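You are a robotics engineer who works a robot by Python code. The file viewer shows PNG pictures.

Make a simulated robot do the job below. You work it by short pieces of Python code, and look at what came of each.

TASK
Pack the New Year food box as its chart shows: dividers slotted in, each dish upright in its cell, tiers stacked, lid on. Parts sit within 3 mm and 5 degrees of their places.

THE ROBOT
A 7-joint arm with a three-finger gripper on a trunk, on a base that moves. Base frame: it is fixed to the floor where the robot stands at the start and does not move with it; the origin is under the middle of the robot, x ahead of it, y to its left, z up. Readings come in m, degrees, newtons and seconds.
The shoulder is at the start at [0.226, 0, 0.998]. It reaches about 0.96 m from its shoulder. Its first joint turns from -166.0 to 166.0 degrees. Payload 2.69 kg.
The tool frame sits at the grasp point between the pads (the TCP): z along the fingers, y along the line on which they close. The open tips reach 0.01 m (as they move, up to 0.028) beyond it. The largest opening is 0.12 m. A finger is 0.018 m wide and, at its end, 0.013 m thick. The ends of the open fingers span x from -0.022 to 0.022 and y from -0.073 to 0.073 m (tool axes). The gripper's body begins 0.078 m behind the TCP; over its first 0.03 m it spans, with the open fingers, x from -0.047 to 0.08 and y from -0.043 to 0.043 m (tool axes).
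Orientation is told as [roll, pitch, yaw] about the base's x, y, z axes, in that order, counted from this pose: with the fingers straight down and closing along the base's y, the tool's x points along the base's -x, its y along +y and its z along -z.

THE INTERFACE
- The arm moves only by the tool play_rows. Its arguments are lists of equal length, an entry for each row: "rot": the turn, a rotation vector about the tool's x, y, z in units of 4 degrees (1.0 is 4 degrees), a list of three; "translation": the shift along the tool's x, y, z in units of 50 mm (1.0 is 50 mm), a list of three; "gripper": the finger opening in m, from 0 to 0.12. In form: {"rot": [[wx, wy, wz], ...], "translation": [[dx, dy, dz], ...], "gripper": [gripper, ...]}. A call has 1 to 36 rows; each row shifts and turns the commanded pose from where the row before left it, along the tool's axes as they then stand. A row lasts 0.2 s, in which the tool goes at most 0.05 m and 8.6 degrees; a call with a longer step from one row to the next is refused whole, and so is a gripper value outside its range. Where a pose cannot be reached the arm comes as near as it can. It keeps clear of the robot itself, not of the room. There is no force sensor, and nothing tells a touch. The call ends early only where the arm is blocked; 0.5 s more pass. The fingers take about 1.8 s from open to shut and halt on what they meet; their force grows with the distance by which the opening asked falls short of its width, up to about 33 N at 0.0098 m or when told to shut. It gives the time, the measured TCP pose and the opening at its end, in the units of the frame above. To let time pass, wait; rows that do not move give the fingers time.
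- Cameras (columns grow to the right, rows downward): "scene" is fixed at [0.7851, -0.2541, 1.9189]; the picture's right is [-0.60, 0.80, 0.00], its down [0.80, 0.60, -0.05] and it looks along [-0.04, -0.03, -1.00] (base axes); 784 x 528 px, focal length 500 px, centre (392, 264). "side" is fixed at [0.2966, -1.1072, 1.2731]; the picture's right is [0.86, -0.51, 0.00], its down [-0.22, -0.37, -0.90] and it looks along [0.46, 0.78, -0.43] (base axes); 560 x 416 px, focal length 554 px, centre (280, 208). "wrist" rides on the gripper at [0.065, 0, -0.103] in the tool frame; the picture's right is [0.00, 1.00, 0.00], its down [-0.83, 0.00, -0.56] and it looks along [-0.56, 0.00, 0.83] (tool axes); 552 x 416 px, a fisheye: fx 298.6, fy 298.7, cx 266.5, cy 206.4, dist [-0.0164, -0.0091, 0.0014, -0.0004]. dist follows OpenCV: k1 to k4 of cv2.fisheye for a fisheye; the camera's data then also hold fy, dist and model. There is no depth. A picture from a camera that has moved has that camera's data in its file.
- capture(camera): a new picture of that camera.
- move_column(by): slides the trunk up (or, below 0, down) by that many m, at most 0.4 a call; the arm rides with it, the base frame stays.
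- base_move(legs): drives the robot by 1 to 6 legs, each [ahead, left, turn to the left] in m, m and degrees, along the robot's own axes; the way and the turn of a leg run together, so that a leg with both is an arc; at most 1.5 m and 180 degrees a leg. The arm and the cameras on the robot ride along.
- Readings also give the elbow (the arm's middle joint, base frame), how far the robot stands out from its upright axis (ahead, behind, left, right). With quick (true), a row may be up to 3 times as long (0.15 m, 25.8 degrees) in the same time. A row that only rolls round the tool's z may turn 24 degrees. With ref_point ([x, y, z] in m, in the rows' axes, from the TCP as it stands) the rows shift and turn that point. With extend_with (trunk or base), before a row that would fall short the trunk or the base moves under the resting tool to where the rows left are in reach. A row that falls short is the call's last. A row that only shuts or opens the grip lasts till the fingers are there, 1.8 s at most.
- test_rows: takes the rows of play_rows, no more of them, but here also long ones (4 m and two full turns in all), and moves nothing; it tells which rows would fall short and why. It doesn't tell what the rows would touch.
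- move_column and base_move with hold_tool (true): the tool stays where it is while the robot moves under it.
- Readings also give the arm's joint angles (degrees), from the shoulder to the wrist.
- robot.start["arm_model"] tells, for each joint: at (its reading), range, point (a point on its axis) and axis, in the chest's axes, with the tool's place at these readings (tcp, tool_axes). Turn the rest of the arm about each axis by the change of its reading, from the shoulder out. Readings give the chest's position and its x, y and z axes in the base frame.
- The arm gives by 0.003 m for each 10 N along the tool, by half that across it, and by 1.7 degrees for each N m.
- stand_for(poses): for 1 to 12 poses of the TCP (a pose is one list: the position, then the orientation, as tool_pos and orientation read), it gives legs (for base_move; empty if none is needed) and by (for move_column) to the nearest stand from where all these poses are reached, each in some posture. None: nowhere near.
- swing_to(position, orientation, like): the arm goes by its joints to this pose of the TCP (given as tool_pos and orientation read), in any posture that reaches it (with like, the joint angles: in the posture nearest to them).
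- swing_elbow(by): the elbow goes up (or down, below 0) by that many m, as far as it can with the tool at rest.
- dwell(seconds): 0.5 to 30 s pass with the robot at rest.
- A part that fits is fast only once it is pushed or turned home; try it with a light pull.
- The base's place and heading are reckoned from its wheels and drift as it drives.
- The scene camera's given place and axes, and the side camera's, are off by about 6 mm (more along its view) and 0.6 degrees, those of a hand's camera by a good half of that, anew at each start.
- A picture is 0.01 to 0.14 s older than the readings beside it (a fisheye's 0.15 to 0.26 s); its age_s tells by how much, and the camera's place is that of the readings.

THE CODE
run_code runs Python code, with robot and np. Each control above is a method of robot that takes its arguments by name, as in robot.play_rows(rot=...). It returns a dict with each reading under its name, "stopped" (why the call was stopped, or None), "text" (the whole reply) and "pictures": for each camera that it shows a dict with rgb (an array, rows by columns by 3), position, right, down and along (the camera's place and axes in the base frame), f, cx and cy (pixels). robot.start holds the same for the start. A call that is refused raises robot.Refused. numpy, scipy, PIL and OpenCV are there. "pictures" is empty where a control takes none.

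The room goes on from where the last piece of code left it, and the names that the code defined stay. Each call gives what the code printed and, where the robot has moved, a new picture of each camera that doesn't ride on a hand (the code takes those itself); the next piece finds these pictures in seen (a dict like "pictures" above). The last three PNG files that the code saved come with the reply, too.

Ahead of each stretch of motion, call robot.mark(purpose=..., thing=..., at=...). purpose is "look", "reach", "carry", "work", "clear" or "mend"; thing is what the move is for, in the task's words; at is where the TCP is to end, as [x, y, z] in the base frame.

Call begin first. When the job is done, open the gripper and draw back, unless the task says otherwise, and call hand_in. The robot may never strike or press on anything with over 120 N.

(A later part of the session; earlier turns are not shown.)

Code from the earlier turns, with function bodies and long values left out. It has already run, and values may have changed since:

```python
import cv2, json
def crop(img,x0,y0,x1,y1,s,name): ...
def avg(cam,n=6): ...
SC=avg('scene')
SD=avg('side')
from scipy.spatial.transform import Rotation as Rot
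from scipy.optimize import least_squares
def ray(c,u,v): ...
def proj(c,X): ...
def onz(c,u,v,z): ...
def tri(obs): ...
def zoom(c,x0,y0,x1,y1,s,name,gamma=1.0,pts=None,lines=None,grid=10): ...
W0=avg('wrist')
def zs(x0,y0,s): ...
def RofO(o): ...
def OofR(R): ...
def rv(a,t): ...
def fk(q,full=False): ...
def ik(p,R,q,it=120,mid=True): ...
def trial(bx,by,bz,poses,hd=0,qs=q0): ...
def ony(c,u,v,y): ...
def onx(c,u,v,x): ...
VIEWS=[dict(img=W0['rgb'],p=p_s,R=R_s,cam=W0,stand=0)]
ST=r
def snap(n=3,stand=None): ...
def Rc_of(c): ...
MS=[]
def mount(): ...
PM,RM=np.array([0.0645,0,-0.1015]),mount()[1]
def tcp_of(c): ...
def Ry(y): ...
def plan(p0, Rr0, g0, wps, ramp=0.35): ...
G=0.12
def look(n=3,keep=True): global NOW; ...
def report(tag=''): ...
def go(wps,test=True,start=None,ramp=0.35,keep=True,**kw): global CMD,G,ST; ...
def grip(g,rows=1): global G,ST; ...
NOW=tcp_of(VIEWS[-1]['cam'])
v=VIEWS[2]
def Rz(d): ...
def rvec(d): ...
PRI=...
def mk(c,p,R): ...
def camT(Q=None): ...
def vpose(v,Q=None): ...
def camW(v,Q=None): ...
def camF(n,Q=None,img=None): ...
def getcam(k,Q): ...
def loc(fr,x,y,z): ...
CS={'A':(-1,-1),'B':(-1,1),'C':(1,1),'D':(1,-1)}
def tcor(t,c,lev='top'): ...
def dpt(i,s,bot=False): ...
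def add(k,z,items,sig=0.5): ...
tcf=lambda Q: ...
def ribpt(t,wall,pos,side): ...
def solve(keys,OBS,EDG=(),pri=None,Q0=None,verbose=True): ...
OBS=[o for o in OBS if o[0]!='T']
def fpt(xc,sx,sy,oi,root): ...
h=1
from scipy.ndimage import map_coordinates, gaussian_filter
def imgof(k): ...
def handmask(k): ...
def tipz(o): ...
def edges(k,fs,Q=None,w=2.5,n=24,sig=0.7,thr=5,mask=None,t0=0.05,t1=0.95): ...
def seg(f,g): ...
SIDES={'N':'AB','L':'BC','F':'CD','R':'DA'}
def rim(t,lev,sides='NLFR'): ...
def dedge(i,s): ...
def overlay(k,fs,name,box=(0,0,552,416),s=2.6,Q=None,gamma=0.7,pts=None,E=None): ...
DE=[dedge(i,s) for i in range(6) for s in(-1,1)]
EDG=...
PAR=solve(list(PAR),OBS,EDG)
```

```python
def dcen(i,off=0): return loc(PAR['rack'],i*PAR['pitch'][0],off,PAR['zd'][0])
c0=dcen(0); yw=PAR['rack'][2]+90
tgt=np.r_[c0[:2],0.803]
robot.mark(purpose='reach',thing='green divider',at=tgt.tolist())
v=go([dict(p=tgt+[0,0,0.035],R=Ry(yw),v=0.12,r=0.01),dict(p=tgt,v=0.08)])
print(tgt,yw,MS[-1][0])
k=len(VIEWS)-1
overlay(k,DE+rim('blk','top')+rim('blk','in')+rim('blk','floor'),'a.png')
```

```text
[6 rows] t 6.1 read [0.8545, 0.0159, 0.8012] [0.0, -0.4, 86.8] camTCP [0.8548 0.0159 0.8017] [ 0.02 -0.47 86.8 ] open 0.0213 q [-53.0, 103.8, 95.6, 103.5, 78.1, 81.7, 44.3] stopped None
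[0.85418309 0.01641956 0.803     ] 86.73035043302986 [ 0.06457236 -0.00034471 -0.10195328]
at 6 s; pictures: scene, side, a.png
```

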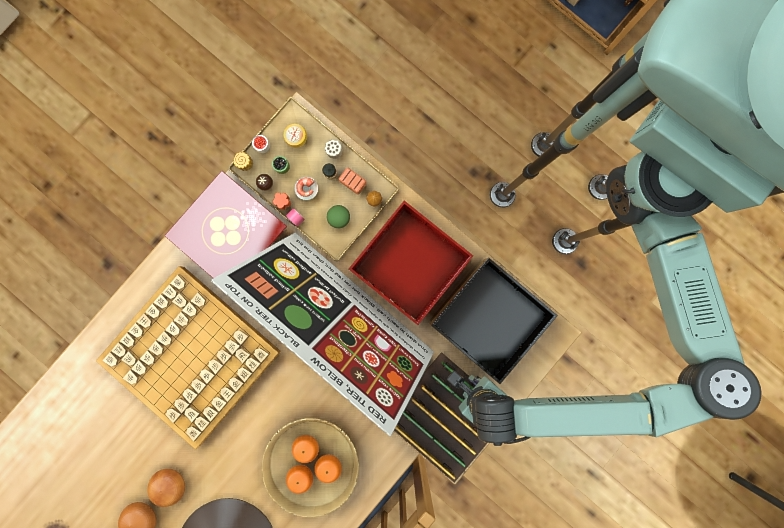

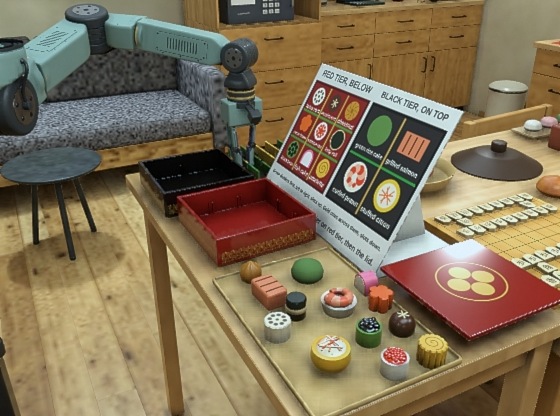

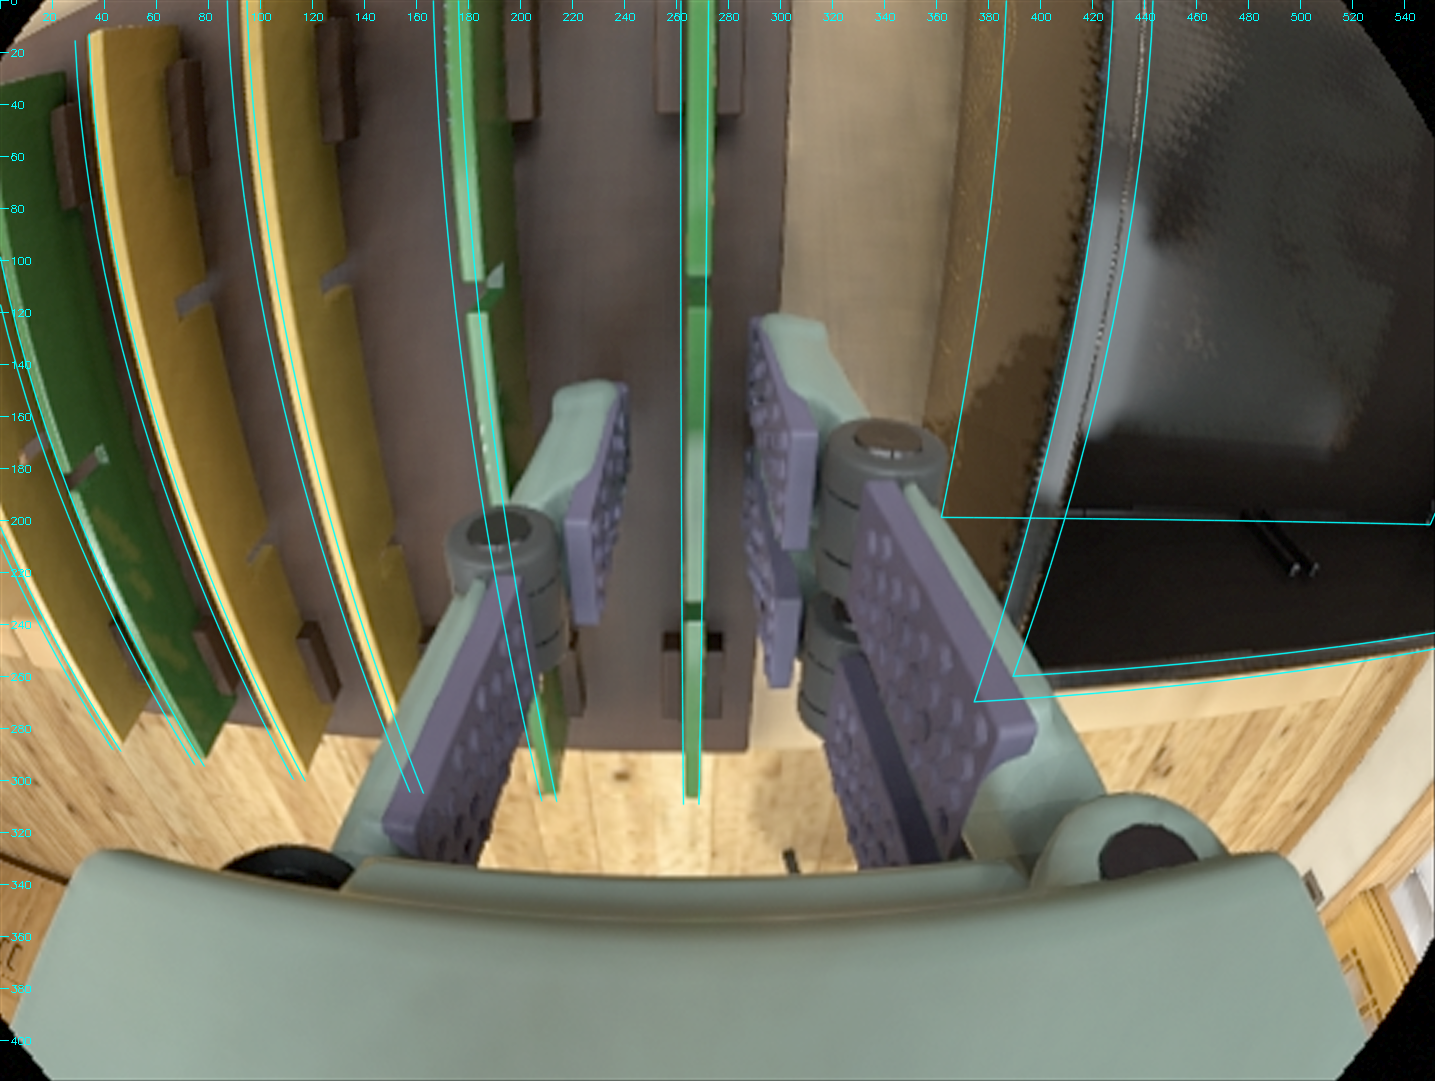

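```python
v=VIEWS[3]
zoom(v['cam'],0,0,230,320,4.3,'a.png',0.7)
zoom(v['cam'],200,80,340,320,5.5,'b.png',0.7)
zoom(v['cam'],370,100,552,290,6,'c.png',0.45)
d=avg('wrist',1); print(d['position'],v['cam']['position'])
```

```text
[ 0.8512 -0.0493  0.9027] [ 0.8512 -0.0493  0.9027]
at 6 s; pictures: a.png, b.png, c.png
```

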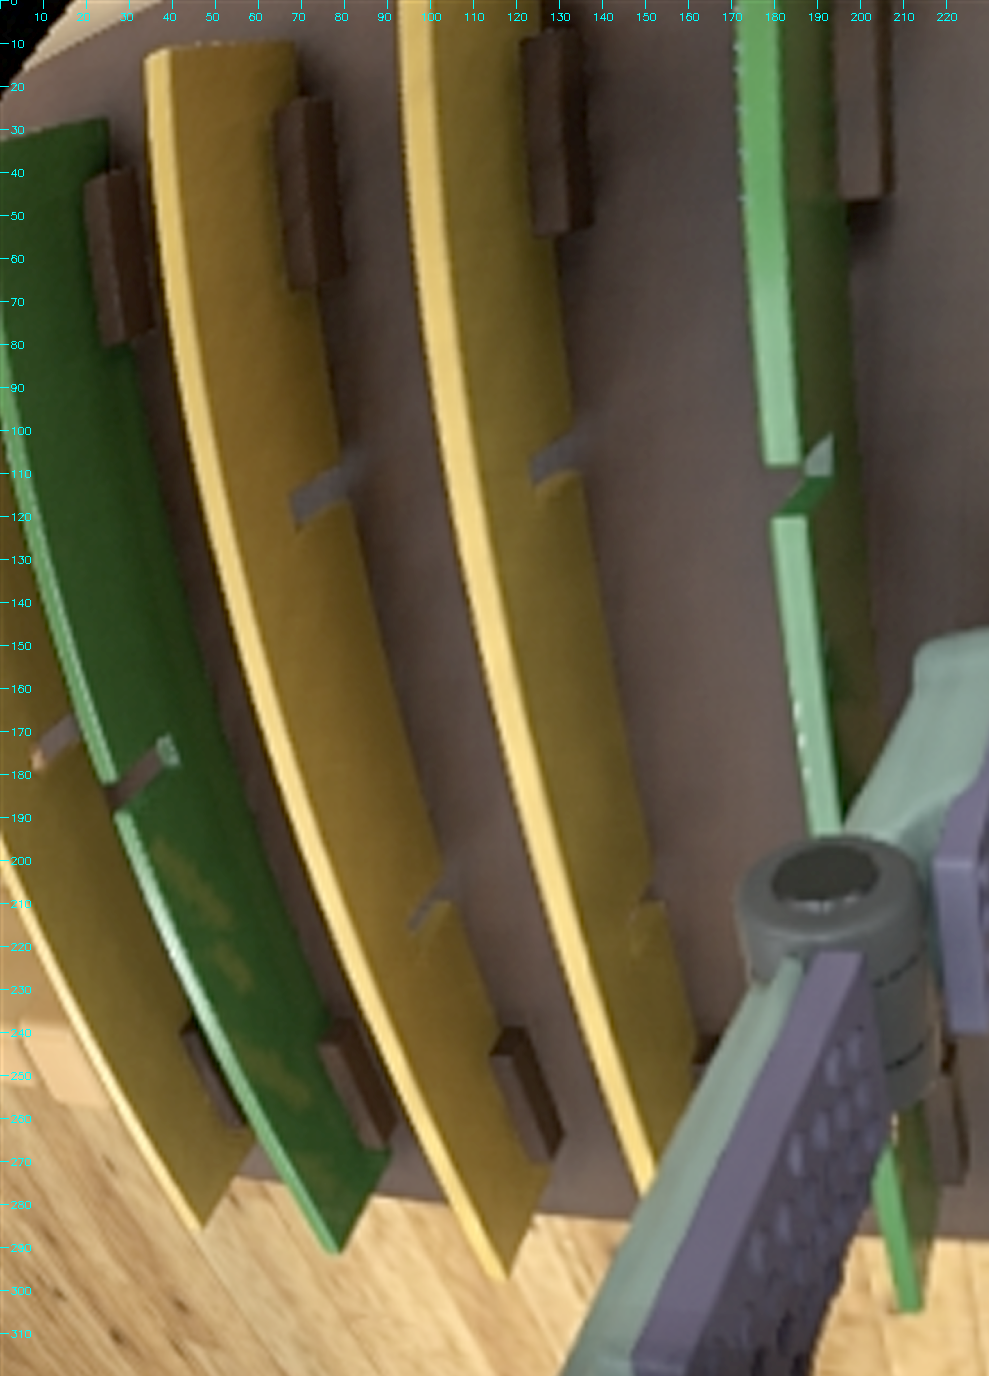

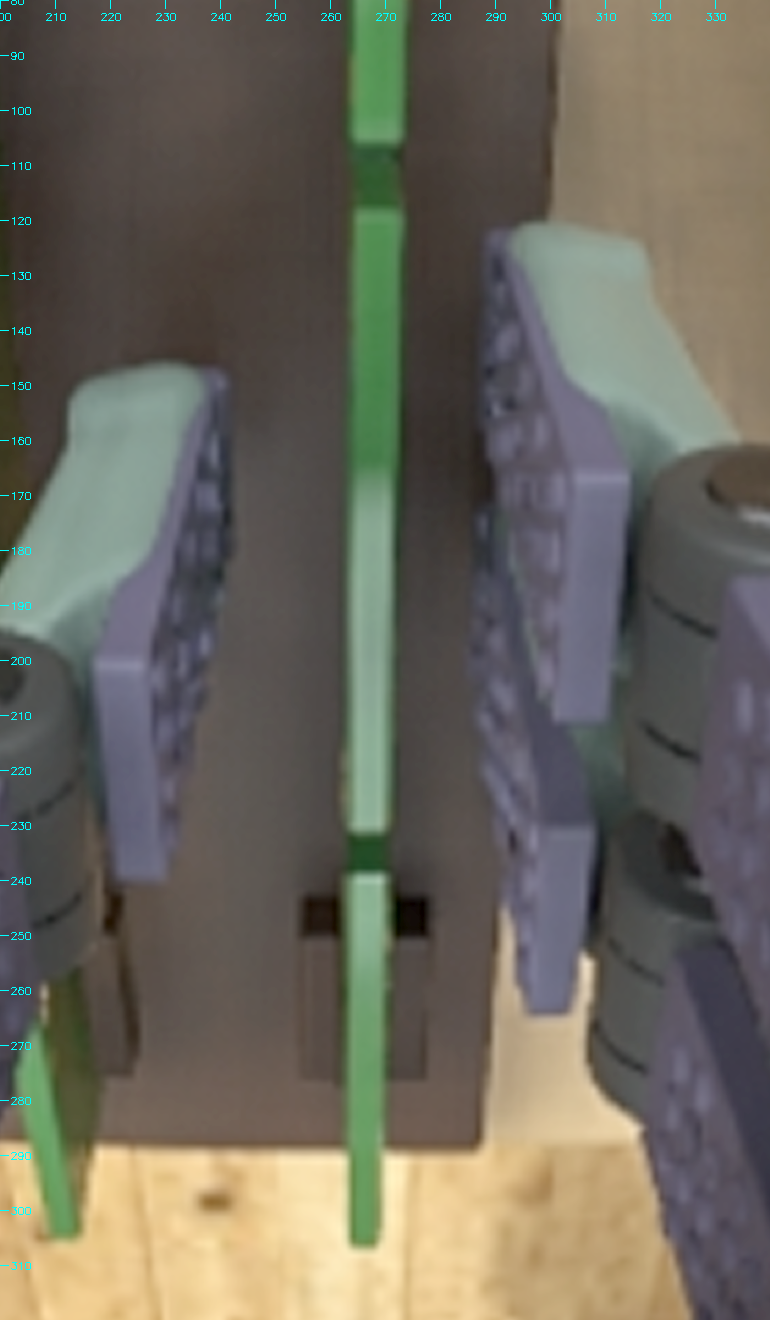

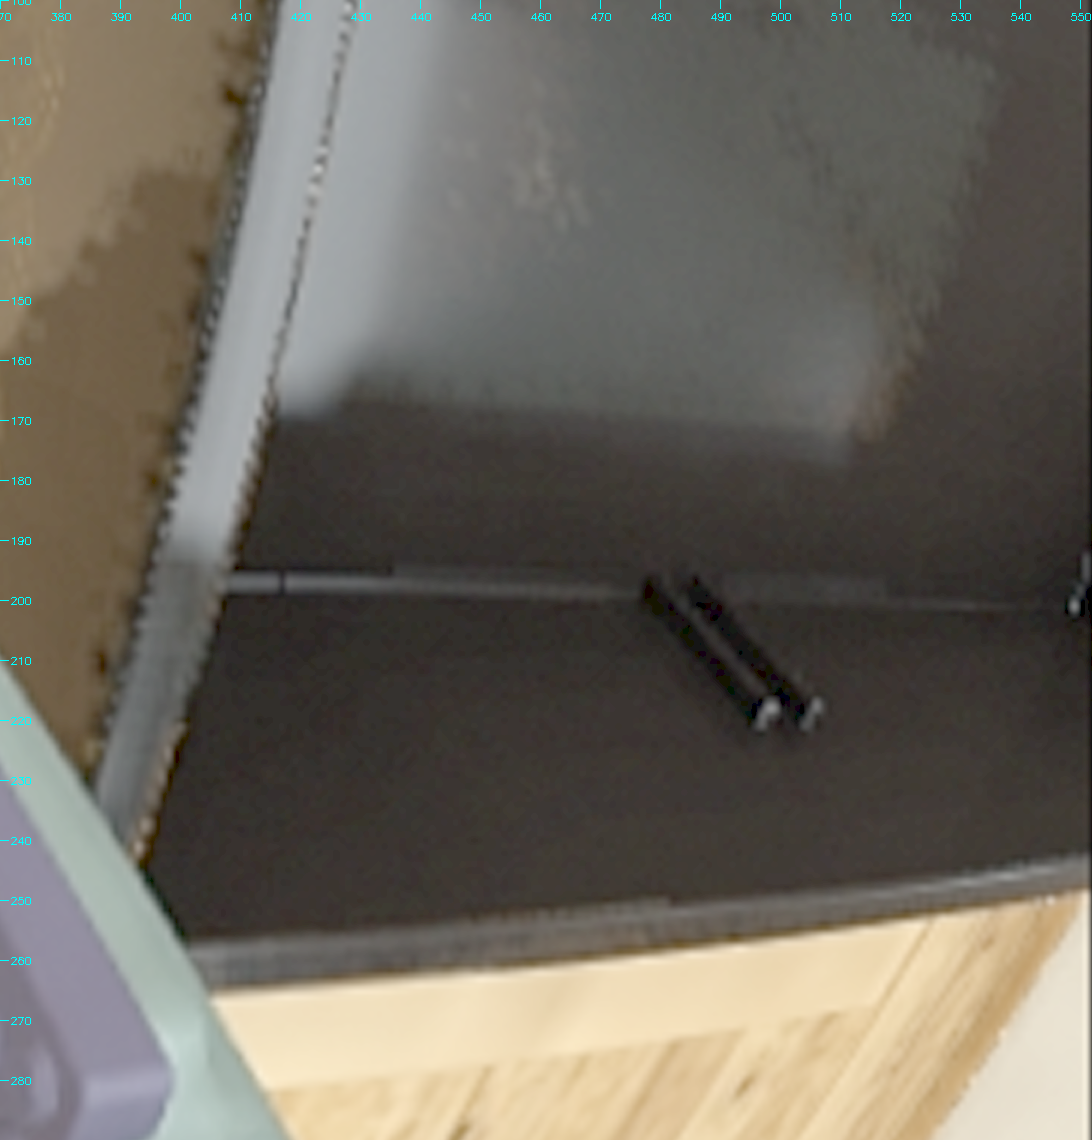

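```python
for i,v in enumerate(VIEWS): v['id']=i
_look=look
def look(n=3,keep=True):
    v=_look(n,keep); v['id']=len(VIEWS)-1 if keep else -1; return v
def vpose(v,Q=None):
    Q=Q or PAR; p,R=tcp_of(v['cam']); k='st%d'%v['stand']
    if k in Q:
        Z=Rz(Q[k][2]); c0=np.array([0.7,-0.15,0]); p=Z@(p-c0)+c0+[Q[k][0],Q[k][1],0]; R=Z@R
    k='v%d'%v['id']
    if k in Q: p=p+Q[k][:3]; R=rvec(Q[k][3:])@R
    return p,R
def addv(i,s=0.0007,a=0.1):
    PAR['v%d'%i]=np.zeros(6); PRI['v%d'%i]=([0]*6,np.array([s]*3+[a]*3))
add(3,zs(0,0,4.3),[(dpt(3,'R'),157,52),(dpt(3,'L'),497,1279),(dpt(4,'L'),333,1252),(dpt(5,'L'),200,1228),(dpt(4,'c'),117,797),(dpt(1,'sR'),786,491),(dpt(1,'L'),911,1312),
 (dpt(3,'R',1),294,41),(dpt(4,'R',1),107,118),(dpt(4,'L',1),390,1155)],0.4)
add(3,zs(200,80,5.5),[(dpt(0,'sR'),377,176),(dpt(0,'sL'),367,852),(dpt(0,'L'),364,1247)],0.4)
add(3,zs(370,100,6),[(ribpt('blk','L',0,1),767,712),(ribpt('blk','L',0,-1),812,712),(tcor('blk','B','floor'),1076,606)],0.6)
P1=solve(list(PAR),OBS,EDG)
for i in range(4): addv(i)
P2=solve(list(PAR),OBS,EDG)
```

```text
rms 0.95
  wt [-0.0012  0.     -0.0022] +- [0.0004 0.0002 0.0008]
  wr [-0.3868  0.1688  0.1442] +- [0.0566 0.05   0.0956]
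  sct [-0.0036 -0.003  -0.0057] +- [0.0053 0.0053 0.0026]
  scr [-0.2832 -0.2271 -0.1776] +- [0.2707 0.271  0.1378]
  sdt [-0.0004 -0.0003 -0.0037] +- [0.0035 0.0035 0.0037]
  sdr [-0.0799  0.549  -0.3533] +- [0.1653 0.2129 0.1494]
  st0 [0.0016 0.0013 0.1353] +- [0.0005 0.0004 0.0968]
  red [ 0.7135 -0.2659 -1.9983] +- [0.0007 0.0007 0.1982]
  blk [ 0.7051 -0.0447 -3.2876] +- [0.0003 0.0003 0.1343]
  S [0.1945] +- [0.0003]
  zt [0.8175] +- [0.0008]
  zf [0.7689] +- [0.001]
  tw [0.0057] +- [0.0002]
  ztab [0.7577] +- [0.0014]
  rack [ 0.8542  0.0162 -3.2343] +- [0.0003 0.0003 0.115 ]
  pitch [0.0354] +- [0.0001]
  L [0.1833] +- [0.0004]
  zd [0.7887] +- [0.0008]
  zdb [0.7625] +- [0.0009]
  slot [0.0314] +- [0.0001]
  tc [0.6017 0.1413] +- [0.0009 0.0008]
  doff [ 0.0002 -0.0001  0.     -0.0002 -0.0001  0.0002] +- [0.0002 0.0002 0.0003 0.0002 0.0002 0.0003]
  dlat [-0.     -0.      0.0001  0.      0.     -0.    ] +- [0.0002 0.0002 0.0002 0.0002 0.0002 0.0002]
  tipz [0.0101 0.0282] +- [0.0006 0.0007]
  rootz [0.0459] +- [0.0005]
  rib [0.0039 0.0019 0.0239] +- [0.0003 0.0003 0.0007]
  fw [0.0089] +- [0.0001]
  toe [0.0024 0.0019] +- [0.0004 0.0003]
  dth [0.0038] +- [0.0001]
  hop [0.0108] +- [0.0003]
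rms 0.63
  wt [-0.0014  0.0003 -0.0018] +- [0.0004 0.0003 0.0008]
  wr [-0.2279  0.053   0.0693] +- [0.0844 0.0868 0.1252]
  sct [-0.001  -0.0019 -0.0072] +- [0.0046 0.005  0.0034]
  scr [-0.3133 -0.1249 -0.072 ] +- [0.2565 0.2369 0.1546]
  sdt [ 0.0015 -0.0001 -0.0042] +- [0.0038 0.0042 0.0039]
  sdr [-0.0757  0.4744 -0.2575] +- [0.1674 0.214  0.162 ]
  st0 [0.0011 0.0014 0.0501] +- [0.0014 0.0011 0.1434]
  red [ 0.7144 -0.2656 -1.8664] +- [0.0009 0.0011 0.2087]
  blk [ 0.7055 -0.0447 -3.3201] +- [0.0007 0.0006 0.1538]
  S [0.1944] +- [0.0006]
  zt [0.818] +- [0.0012]
  zf [0.7688] +- [0.0015]
  tw [0.0057] +- [0.0002]
  ztab [0.7576] +- [0.0017]
  rack [ 0.8542  0.0166 -3.4064] +- [0.0006 0.0006 0.1431]
  pitch [0.035] +- [0.0002]
  L [0.1822] +- [0.0007]
  zd [0.7899] +- [0.0013]
  zdb [0.7649] +- [0.0014]
  slot [0.0313] +- [0.0002]
  tc [0.6024 0.1413] +- [0.0011 0.001 ]
  doff [-0.0002 -0.0001  0.     -0.      0.0001  0.0002] +- [0.0002 0.0002 0.0003 0.0002 0.0002 0.0002]
  dlat [-0.     -0.      0.      0.      0.     -0.0001] +- [0.0002 0.0002 0.0002 0.0002 0.0002 0.0002]
  tipz [0.01   0.0278] +- [0.0006 0.0007]
  rootz [0.0458] +- [0.0004]
  rib [0.0039 0.0016 0.024 ] +- [0.0003 0.0004 0.0007]
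  fw [0.0089] +- [0.0001]
  toe [0.0022 0.002 ] +- [0.0004 0.0003]
  dth [0.0038] +- [0.0001]
  hop [0.0108] +- [0.0003]
  v0 [ 0.0001  0.0001 -0.0002  0.0166  0.0257  0.0137] +- [0.0007 0.0007 0.0006 0.0933 0.0894 0.0963]
  v1 [-0.0008  0.0001  0.0001  0.0151 -0.0274  0.0512] +- [0.0009 0.0006 0.0006 0.0846 0.087  0.0821]
  v2 [ 0.     -0.0001 -0.0006  0.0354  0.0888 -0.189 ] +- [0.0006 0.0005 0.0007 0.0867 0.0985 0.0858]
  v3 [ 0.0006 -0.0001  0.0011 -0.0815 -0.1062  0.0396] +- [0.0006 0.0005 0.0008 0.1    0.1103 0.083 ]
at 6 s; pictures: none, as the robot has not moved
```

```python
PAR=P2
EDG3=edges(3,DE,w=1.5,n=16)
PAR=solve(list(PAR),OBS,EDG+EDG3,verbose=False)
p,R=vpose(VIEWS[3]); print(p,OofR(R))
for s in('L','c','R'): print(s,(R.T@(dpt(0,s)(PAR)-p)*1000).round(2))
print({k:PAR[k].round(4) for k in ['wt','wr','S','tw','L','zd','zdb','zt','zf','slot','rack','blk','red','v2','v3']})
overlay(3,DE+rim('blk','top')+rim('blk','in')+rim('blk','floor'),'a.png',(150,0,552,330),3.5)
```

```text
[0.85543528 0.01585807 0.80278433] [-0.05498176 -0.37991026 86.84849053]
L [-91.58   0.9   13.55]
c [-0.48  1.33 12.94]
R [90.62  1.75 12.34]
{'wt': array([-0.0014,  0.0003, -0.0018]), 'wr': array([-0.2429,  0.0589,  0.0618]), 'S': array([0.1944]), 'tw': array([0.0057]), 'L': array([0.1822]), 'zd': array([0.7898]), 'zdb': array([0.7648]), 'zt': array([0.818]), 'zf': array([0.7688]), 'slot': array([0.0313]), 'rack': array([ 0.8542,  0.0167, -3.4197]), 'blk': array([ 0.7055, -0.0447, -3.3228]), 'red': array([ 0.7143, -0.2656, -1.8756]), 'v2': array([ 0.    , -0.0001, -0.0006,  0.043 ,  0.0773, -0.2021]), 'v3': array([ 0.0006, -0.0001,  0.001 , -0.098 , -0.0689,  0.0511])}
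at 6 s; pictures: a.png
```

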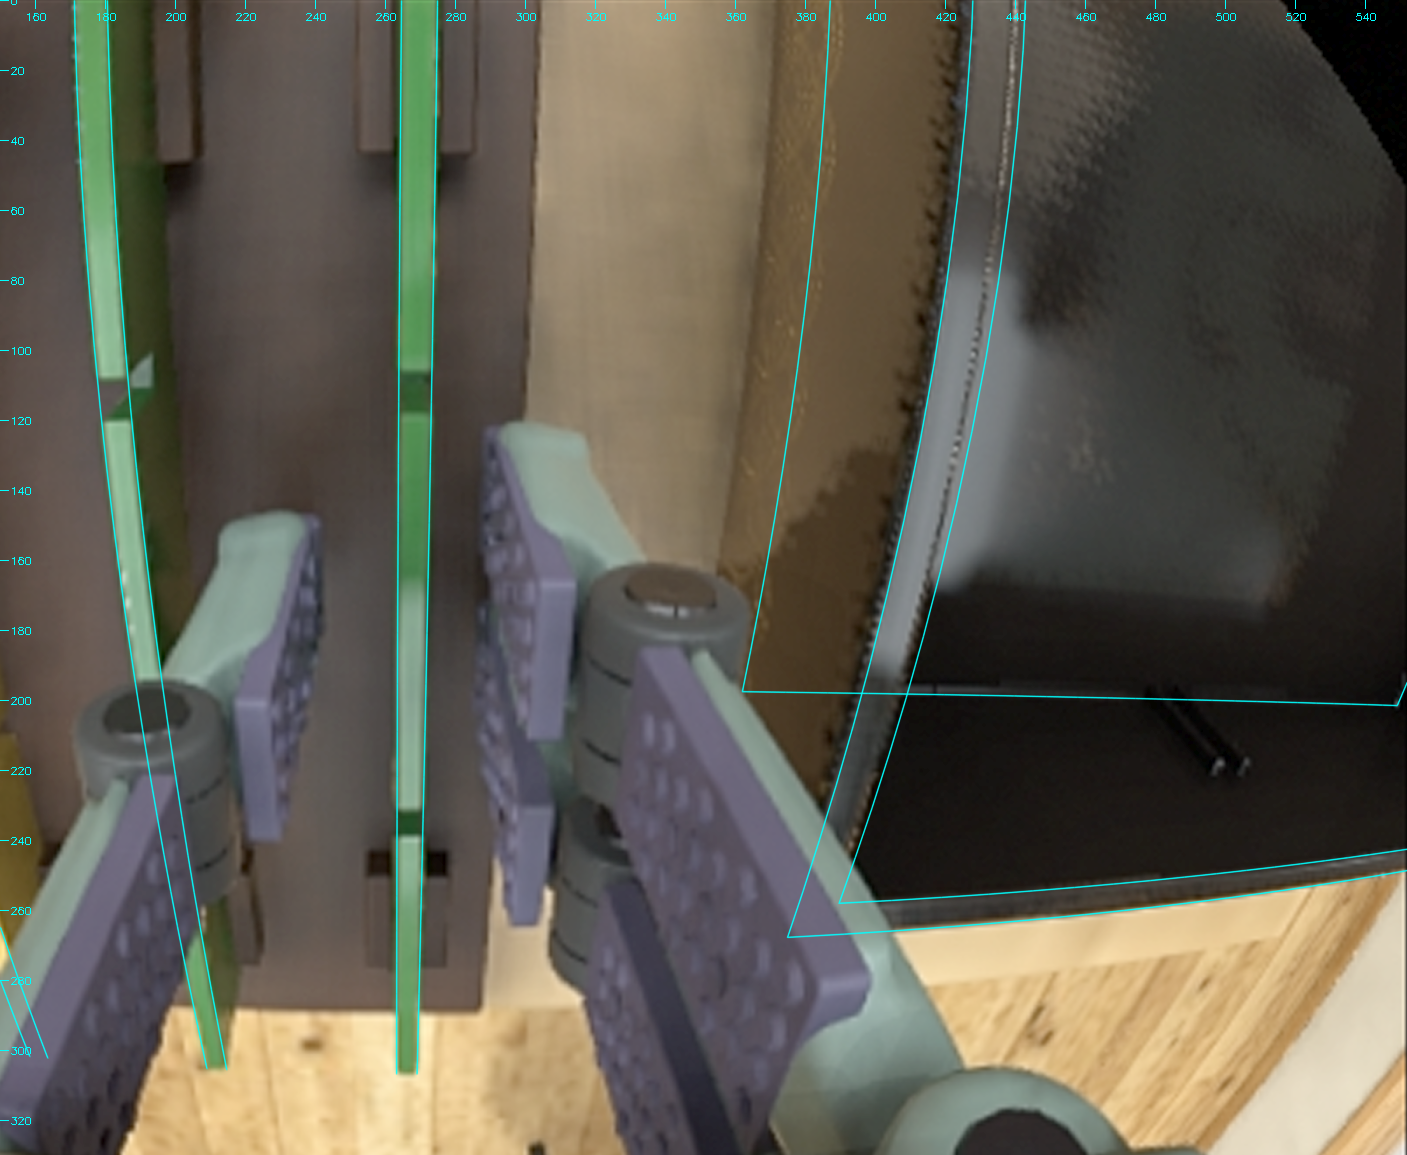

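```python
m1=tcp_of(VIEWS[2]['cam']); t1=(np.array([0.850,0.020,0.865]),Ry(86.8)); t2=(tgt,Ry(yw))
CMD=(t1[0]+t1[1]@m1[1].T@(t2[0]-m1[0]), t1[1]@m1[1].T@t2[1]); print(CMD[0],OofR(CMD[1]))
LOG=[]
def report(tag=''):
    e=(NOW[0]-CMD[0])*1000; er=Rot.from_matrix(NOW[1]@CMD[1].T).as_rotvec(degrees=True); e2=(np.array(ST['tool_pos'])-CMD[0])*1000
    LOG.append((e,er,e2))
    print(tag,'t',ST['time'],'cmd',CMD[0].round(4),OofR(CMD[1]).round(2),'cam-cmd',e.round(1),er.round(2),'read-cmd',e2.round(1),'open',ST['opening'],'q',np.round(ST['joint angles']).astype(int),ST['stopped'] or '')
def play(rot,tr,gr,test=True,keep=True,**kw):
    global ST,G,CMD
    assert len(rot)<=36,len(rot)
    if test:
        t=robot.test_rows(rot=rot,translation=tr,gripper=gr)
        if 'every row is in reach' not in t['text']: print(t['text']); raise RuntimeError('out of reach')
    ST=robot.play_rows(rot=rot,translation=tr,gripper=gr,**kw); G=gr[-1]
    p,R=CMD
    for a_,b_ in zip(rot,tr): p=p+R@np.array(b_)*0.05; R=R@rvec(np.array(a_)*4)
    CMD=(p,R); v=look(keep=keep); v['cmd']=CMD; report(f'[{len(rot)} rows]')
    if ST['stopped']: print(ST['text']); raise RuntimeError('stopped')
    return v
def go(wps,ramp=0.35,pre=None,post=None,**kw):
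    # pre / post: an opening to reach, standing, before / after the path
    rot,tr,gr=plan(*CMD,G if pre is None else pre,wps,ramp)
    Z=[[0,0,0]]
    if pre is not None: rot,tr,gr=Z+rot,Z+tr,[pre]+gr
    if post is not None: rot,tr,gr=rot+Z,tr+Z,gr+[post]
    return play(rot,tr,gr,**kw)
def grip(g): return play([[0,0,0]],[[0,0,0]],[g],test=False)
c0=dcen(0); yw=PAR['rack'][2]+90
v=go([dict(p=np.r_[c0[:2],0.8018],R=Ry(yw),g=0.016)],post=0.0)
overlay(v['id'],DE,'a.png',(150,0,400,330),4)
```

```text
[0.85580969 0.01612832 0.80142324] [-0.10153397 -0.29643281 86.55460234]
[2 rows] t 7.0 cmd [0.8542 0.0167 0.8018] [-0.   -0.   86.58] cam-cmd [-0.9 -0.4  0.9] [-0.25  0.18  0.25] read-cmd [-0.7 -2.  -0.7] open 0.0041 q [-54 104  95 104  78  82  45]
at 7 s; pictures: scene, side, a.png
```

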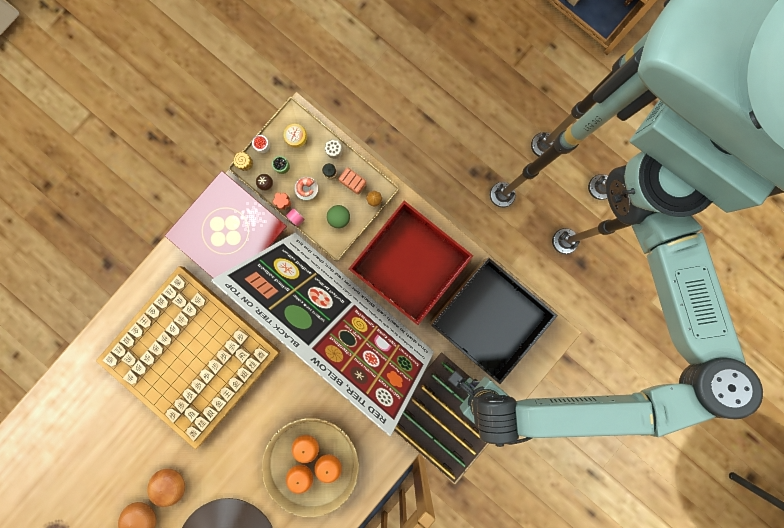

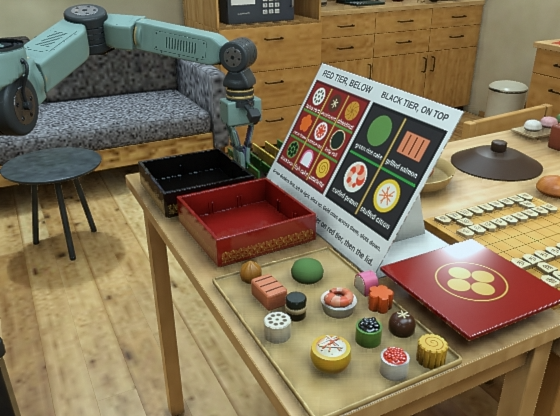

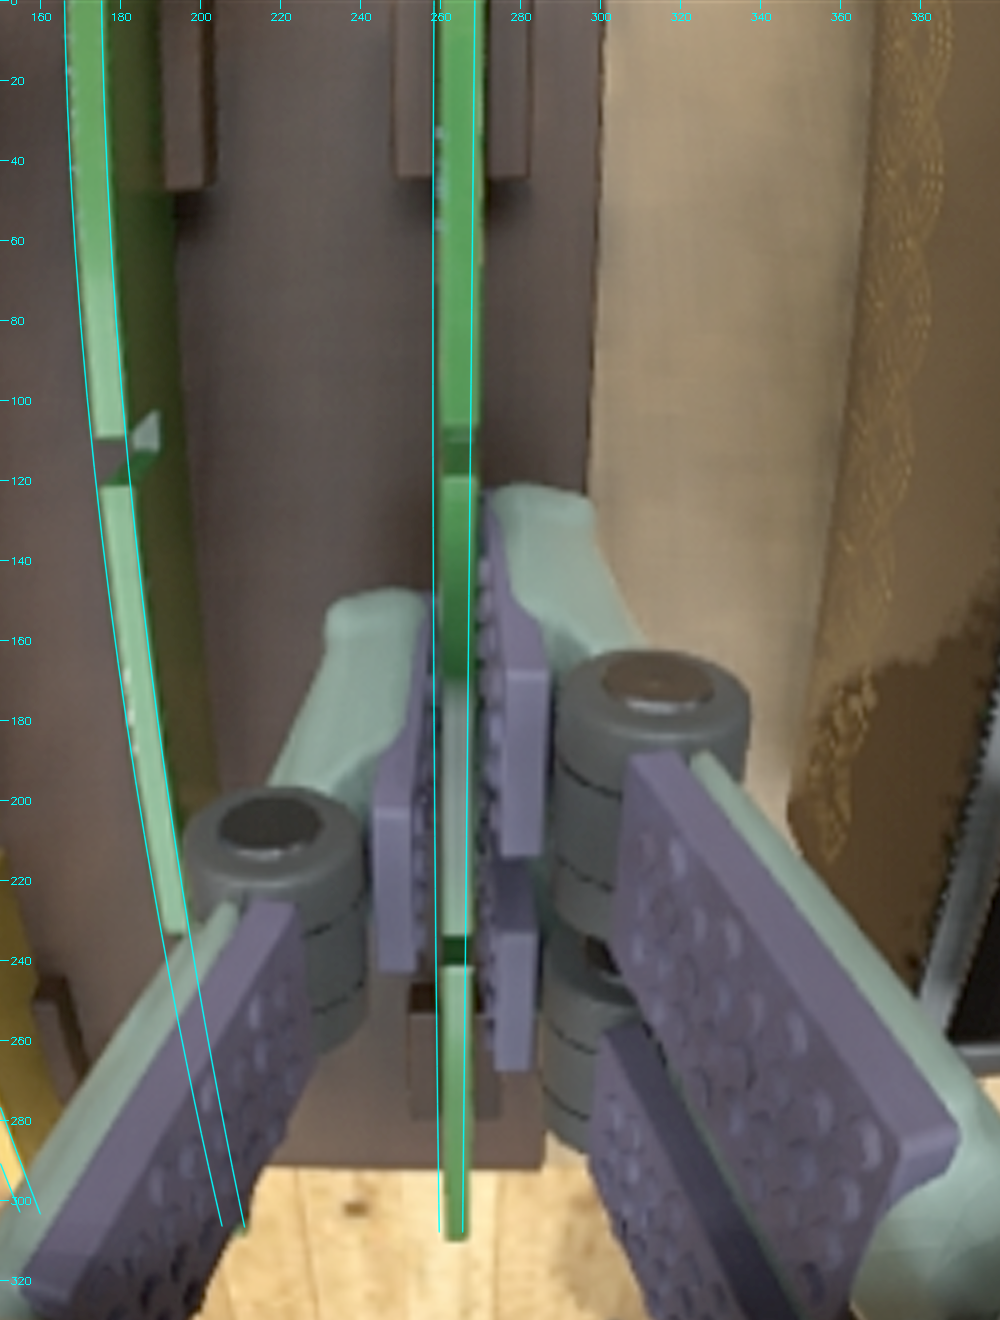

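```python
tg=loc(PAR['red'],PAR['slot'][0],0,0.866); yw=PAR['red'][2]+90
robot.mark(purpose='carry',thing='green divider',at=[*tg[:2],0.807])
p=CMD[0]
v=go([dict(p=p+[0,0,0.025],v=0.10,r=0.005),dict(p=p+[0,0,0.085],r=0.03),dict(p=tg+[0,0,0.022],R=Ry(yw),r=0.03),dict(p=tg,v=0.08)])
RED=rim('red','top')+rim('red','in')+rim('red','floor')
overlay(v['id'],RED+rim('blk','top'),'a.png')
zoom(v['cam'],0,0,552,416,2.6,'b.png',0.7,grid=20)
```

```text
[12 rows] t 9.8 cmd [ 0.7456 -0.2666  0.866 ] [-0.   -0.   88.12] cam-cmd [-1.2 -0.5  2.2] [-0.03  0.33 -0.1 ] read-cmd [-3.3 -0.5  1.3] open 0.0041 q [-21 108  87 107  72  87   6]
at 10 s; pictures: scene, side, a.png, b.png
```

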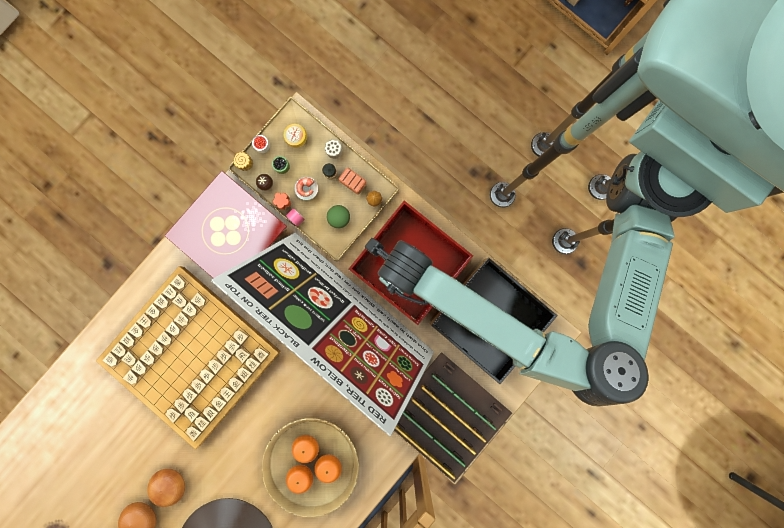

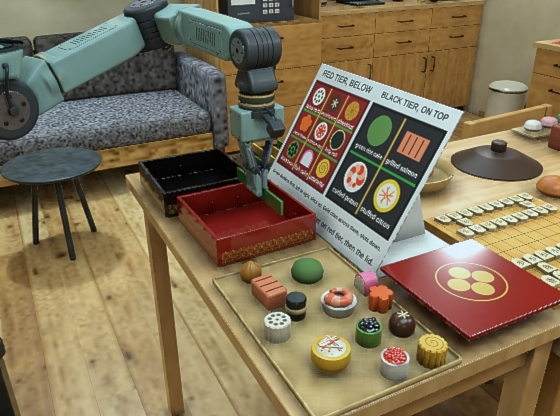

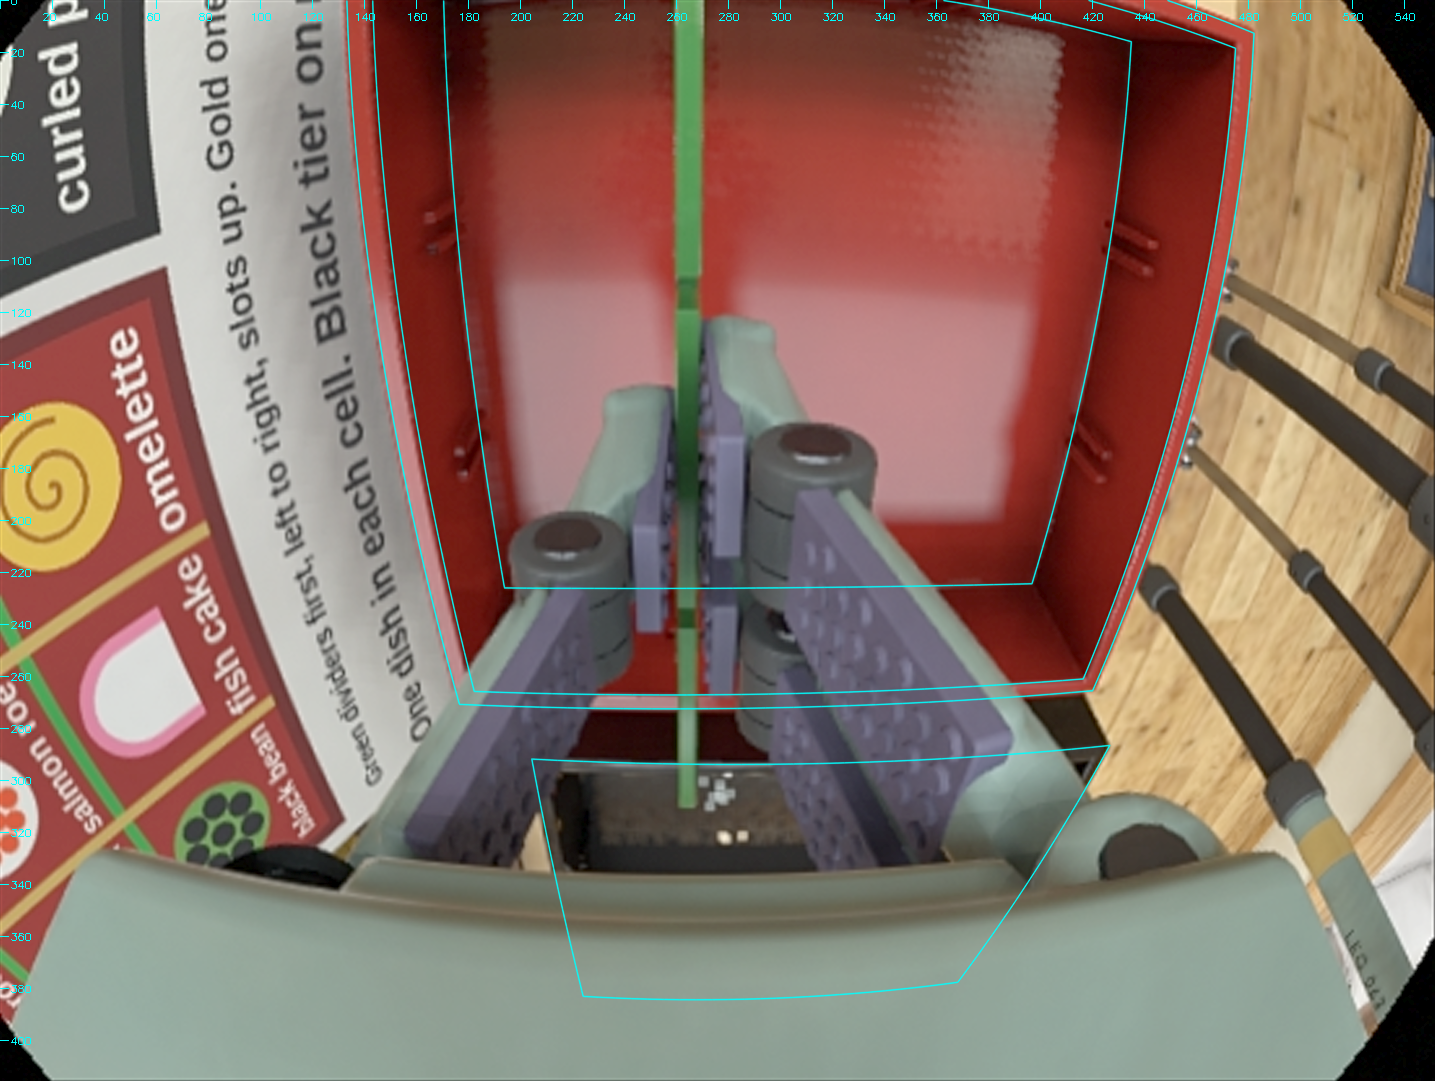

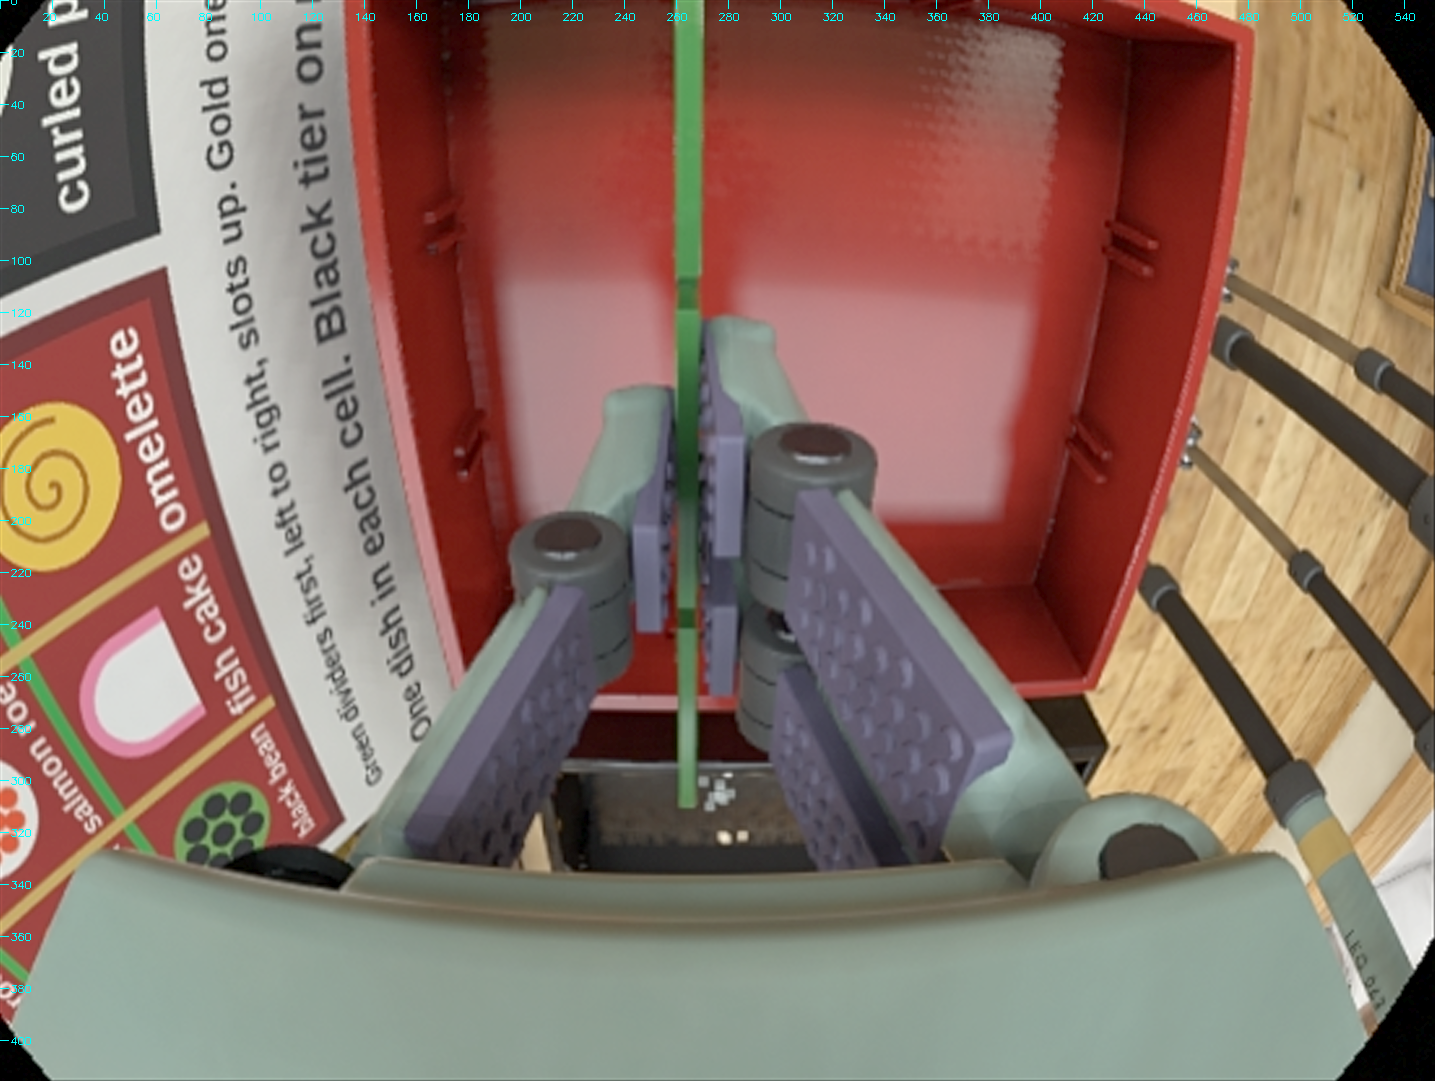

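```python
print(v['id'])
zoom(v['cam'],360,0,500,280,5,'a.png',0.6)
zoom(v['cam'],125,60,205,200,9,'b.png',0.6)
zoom(v['cam'],220,215,310,320,11,'c.png',0.6)
```

```text
5
at 10 s; pictures: a.png, b.png, c.png
```

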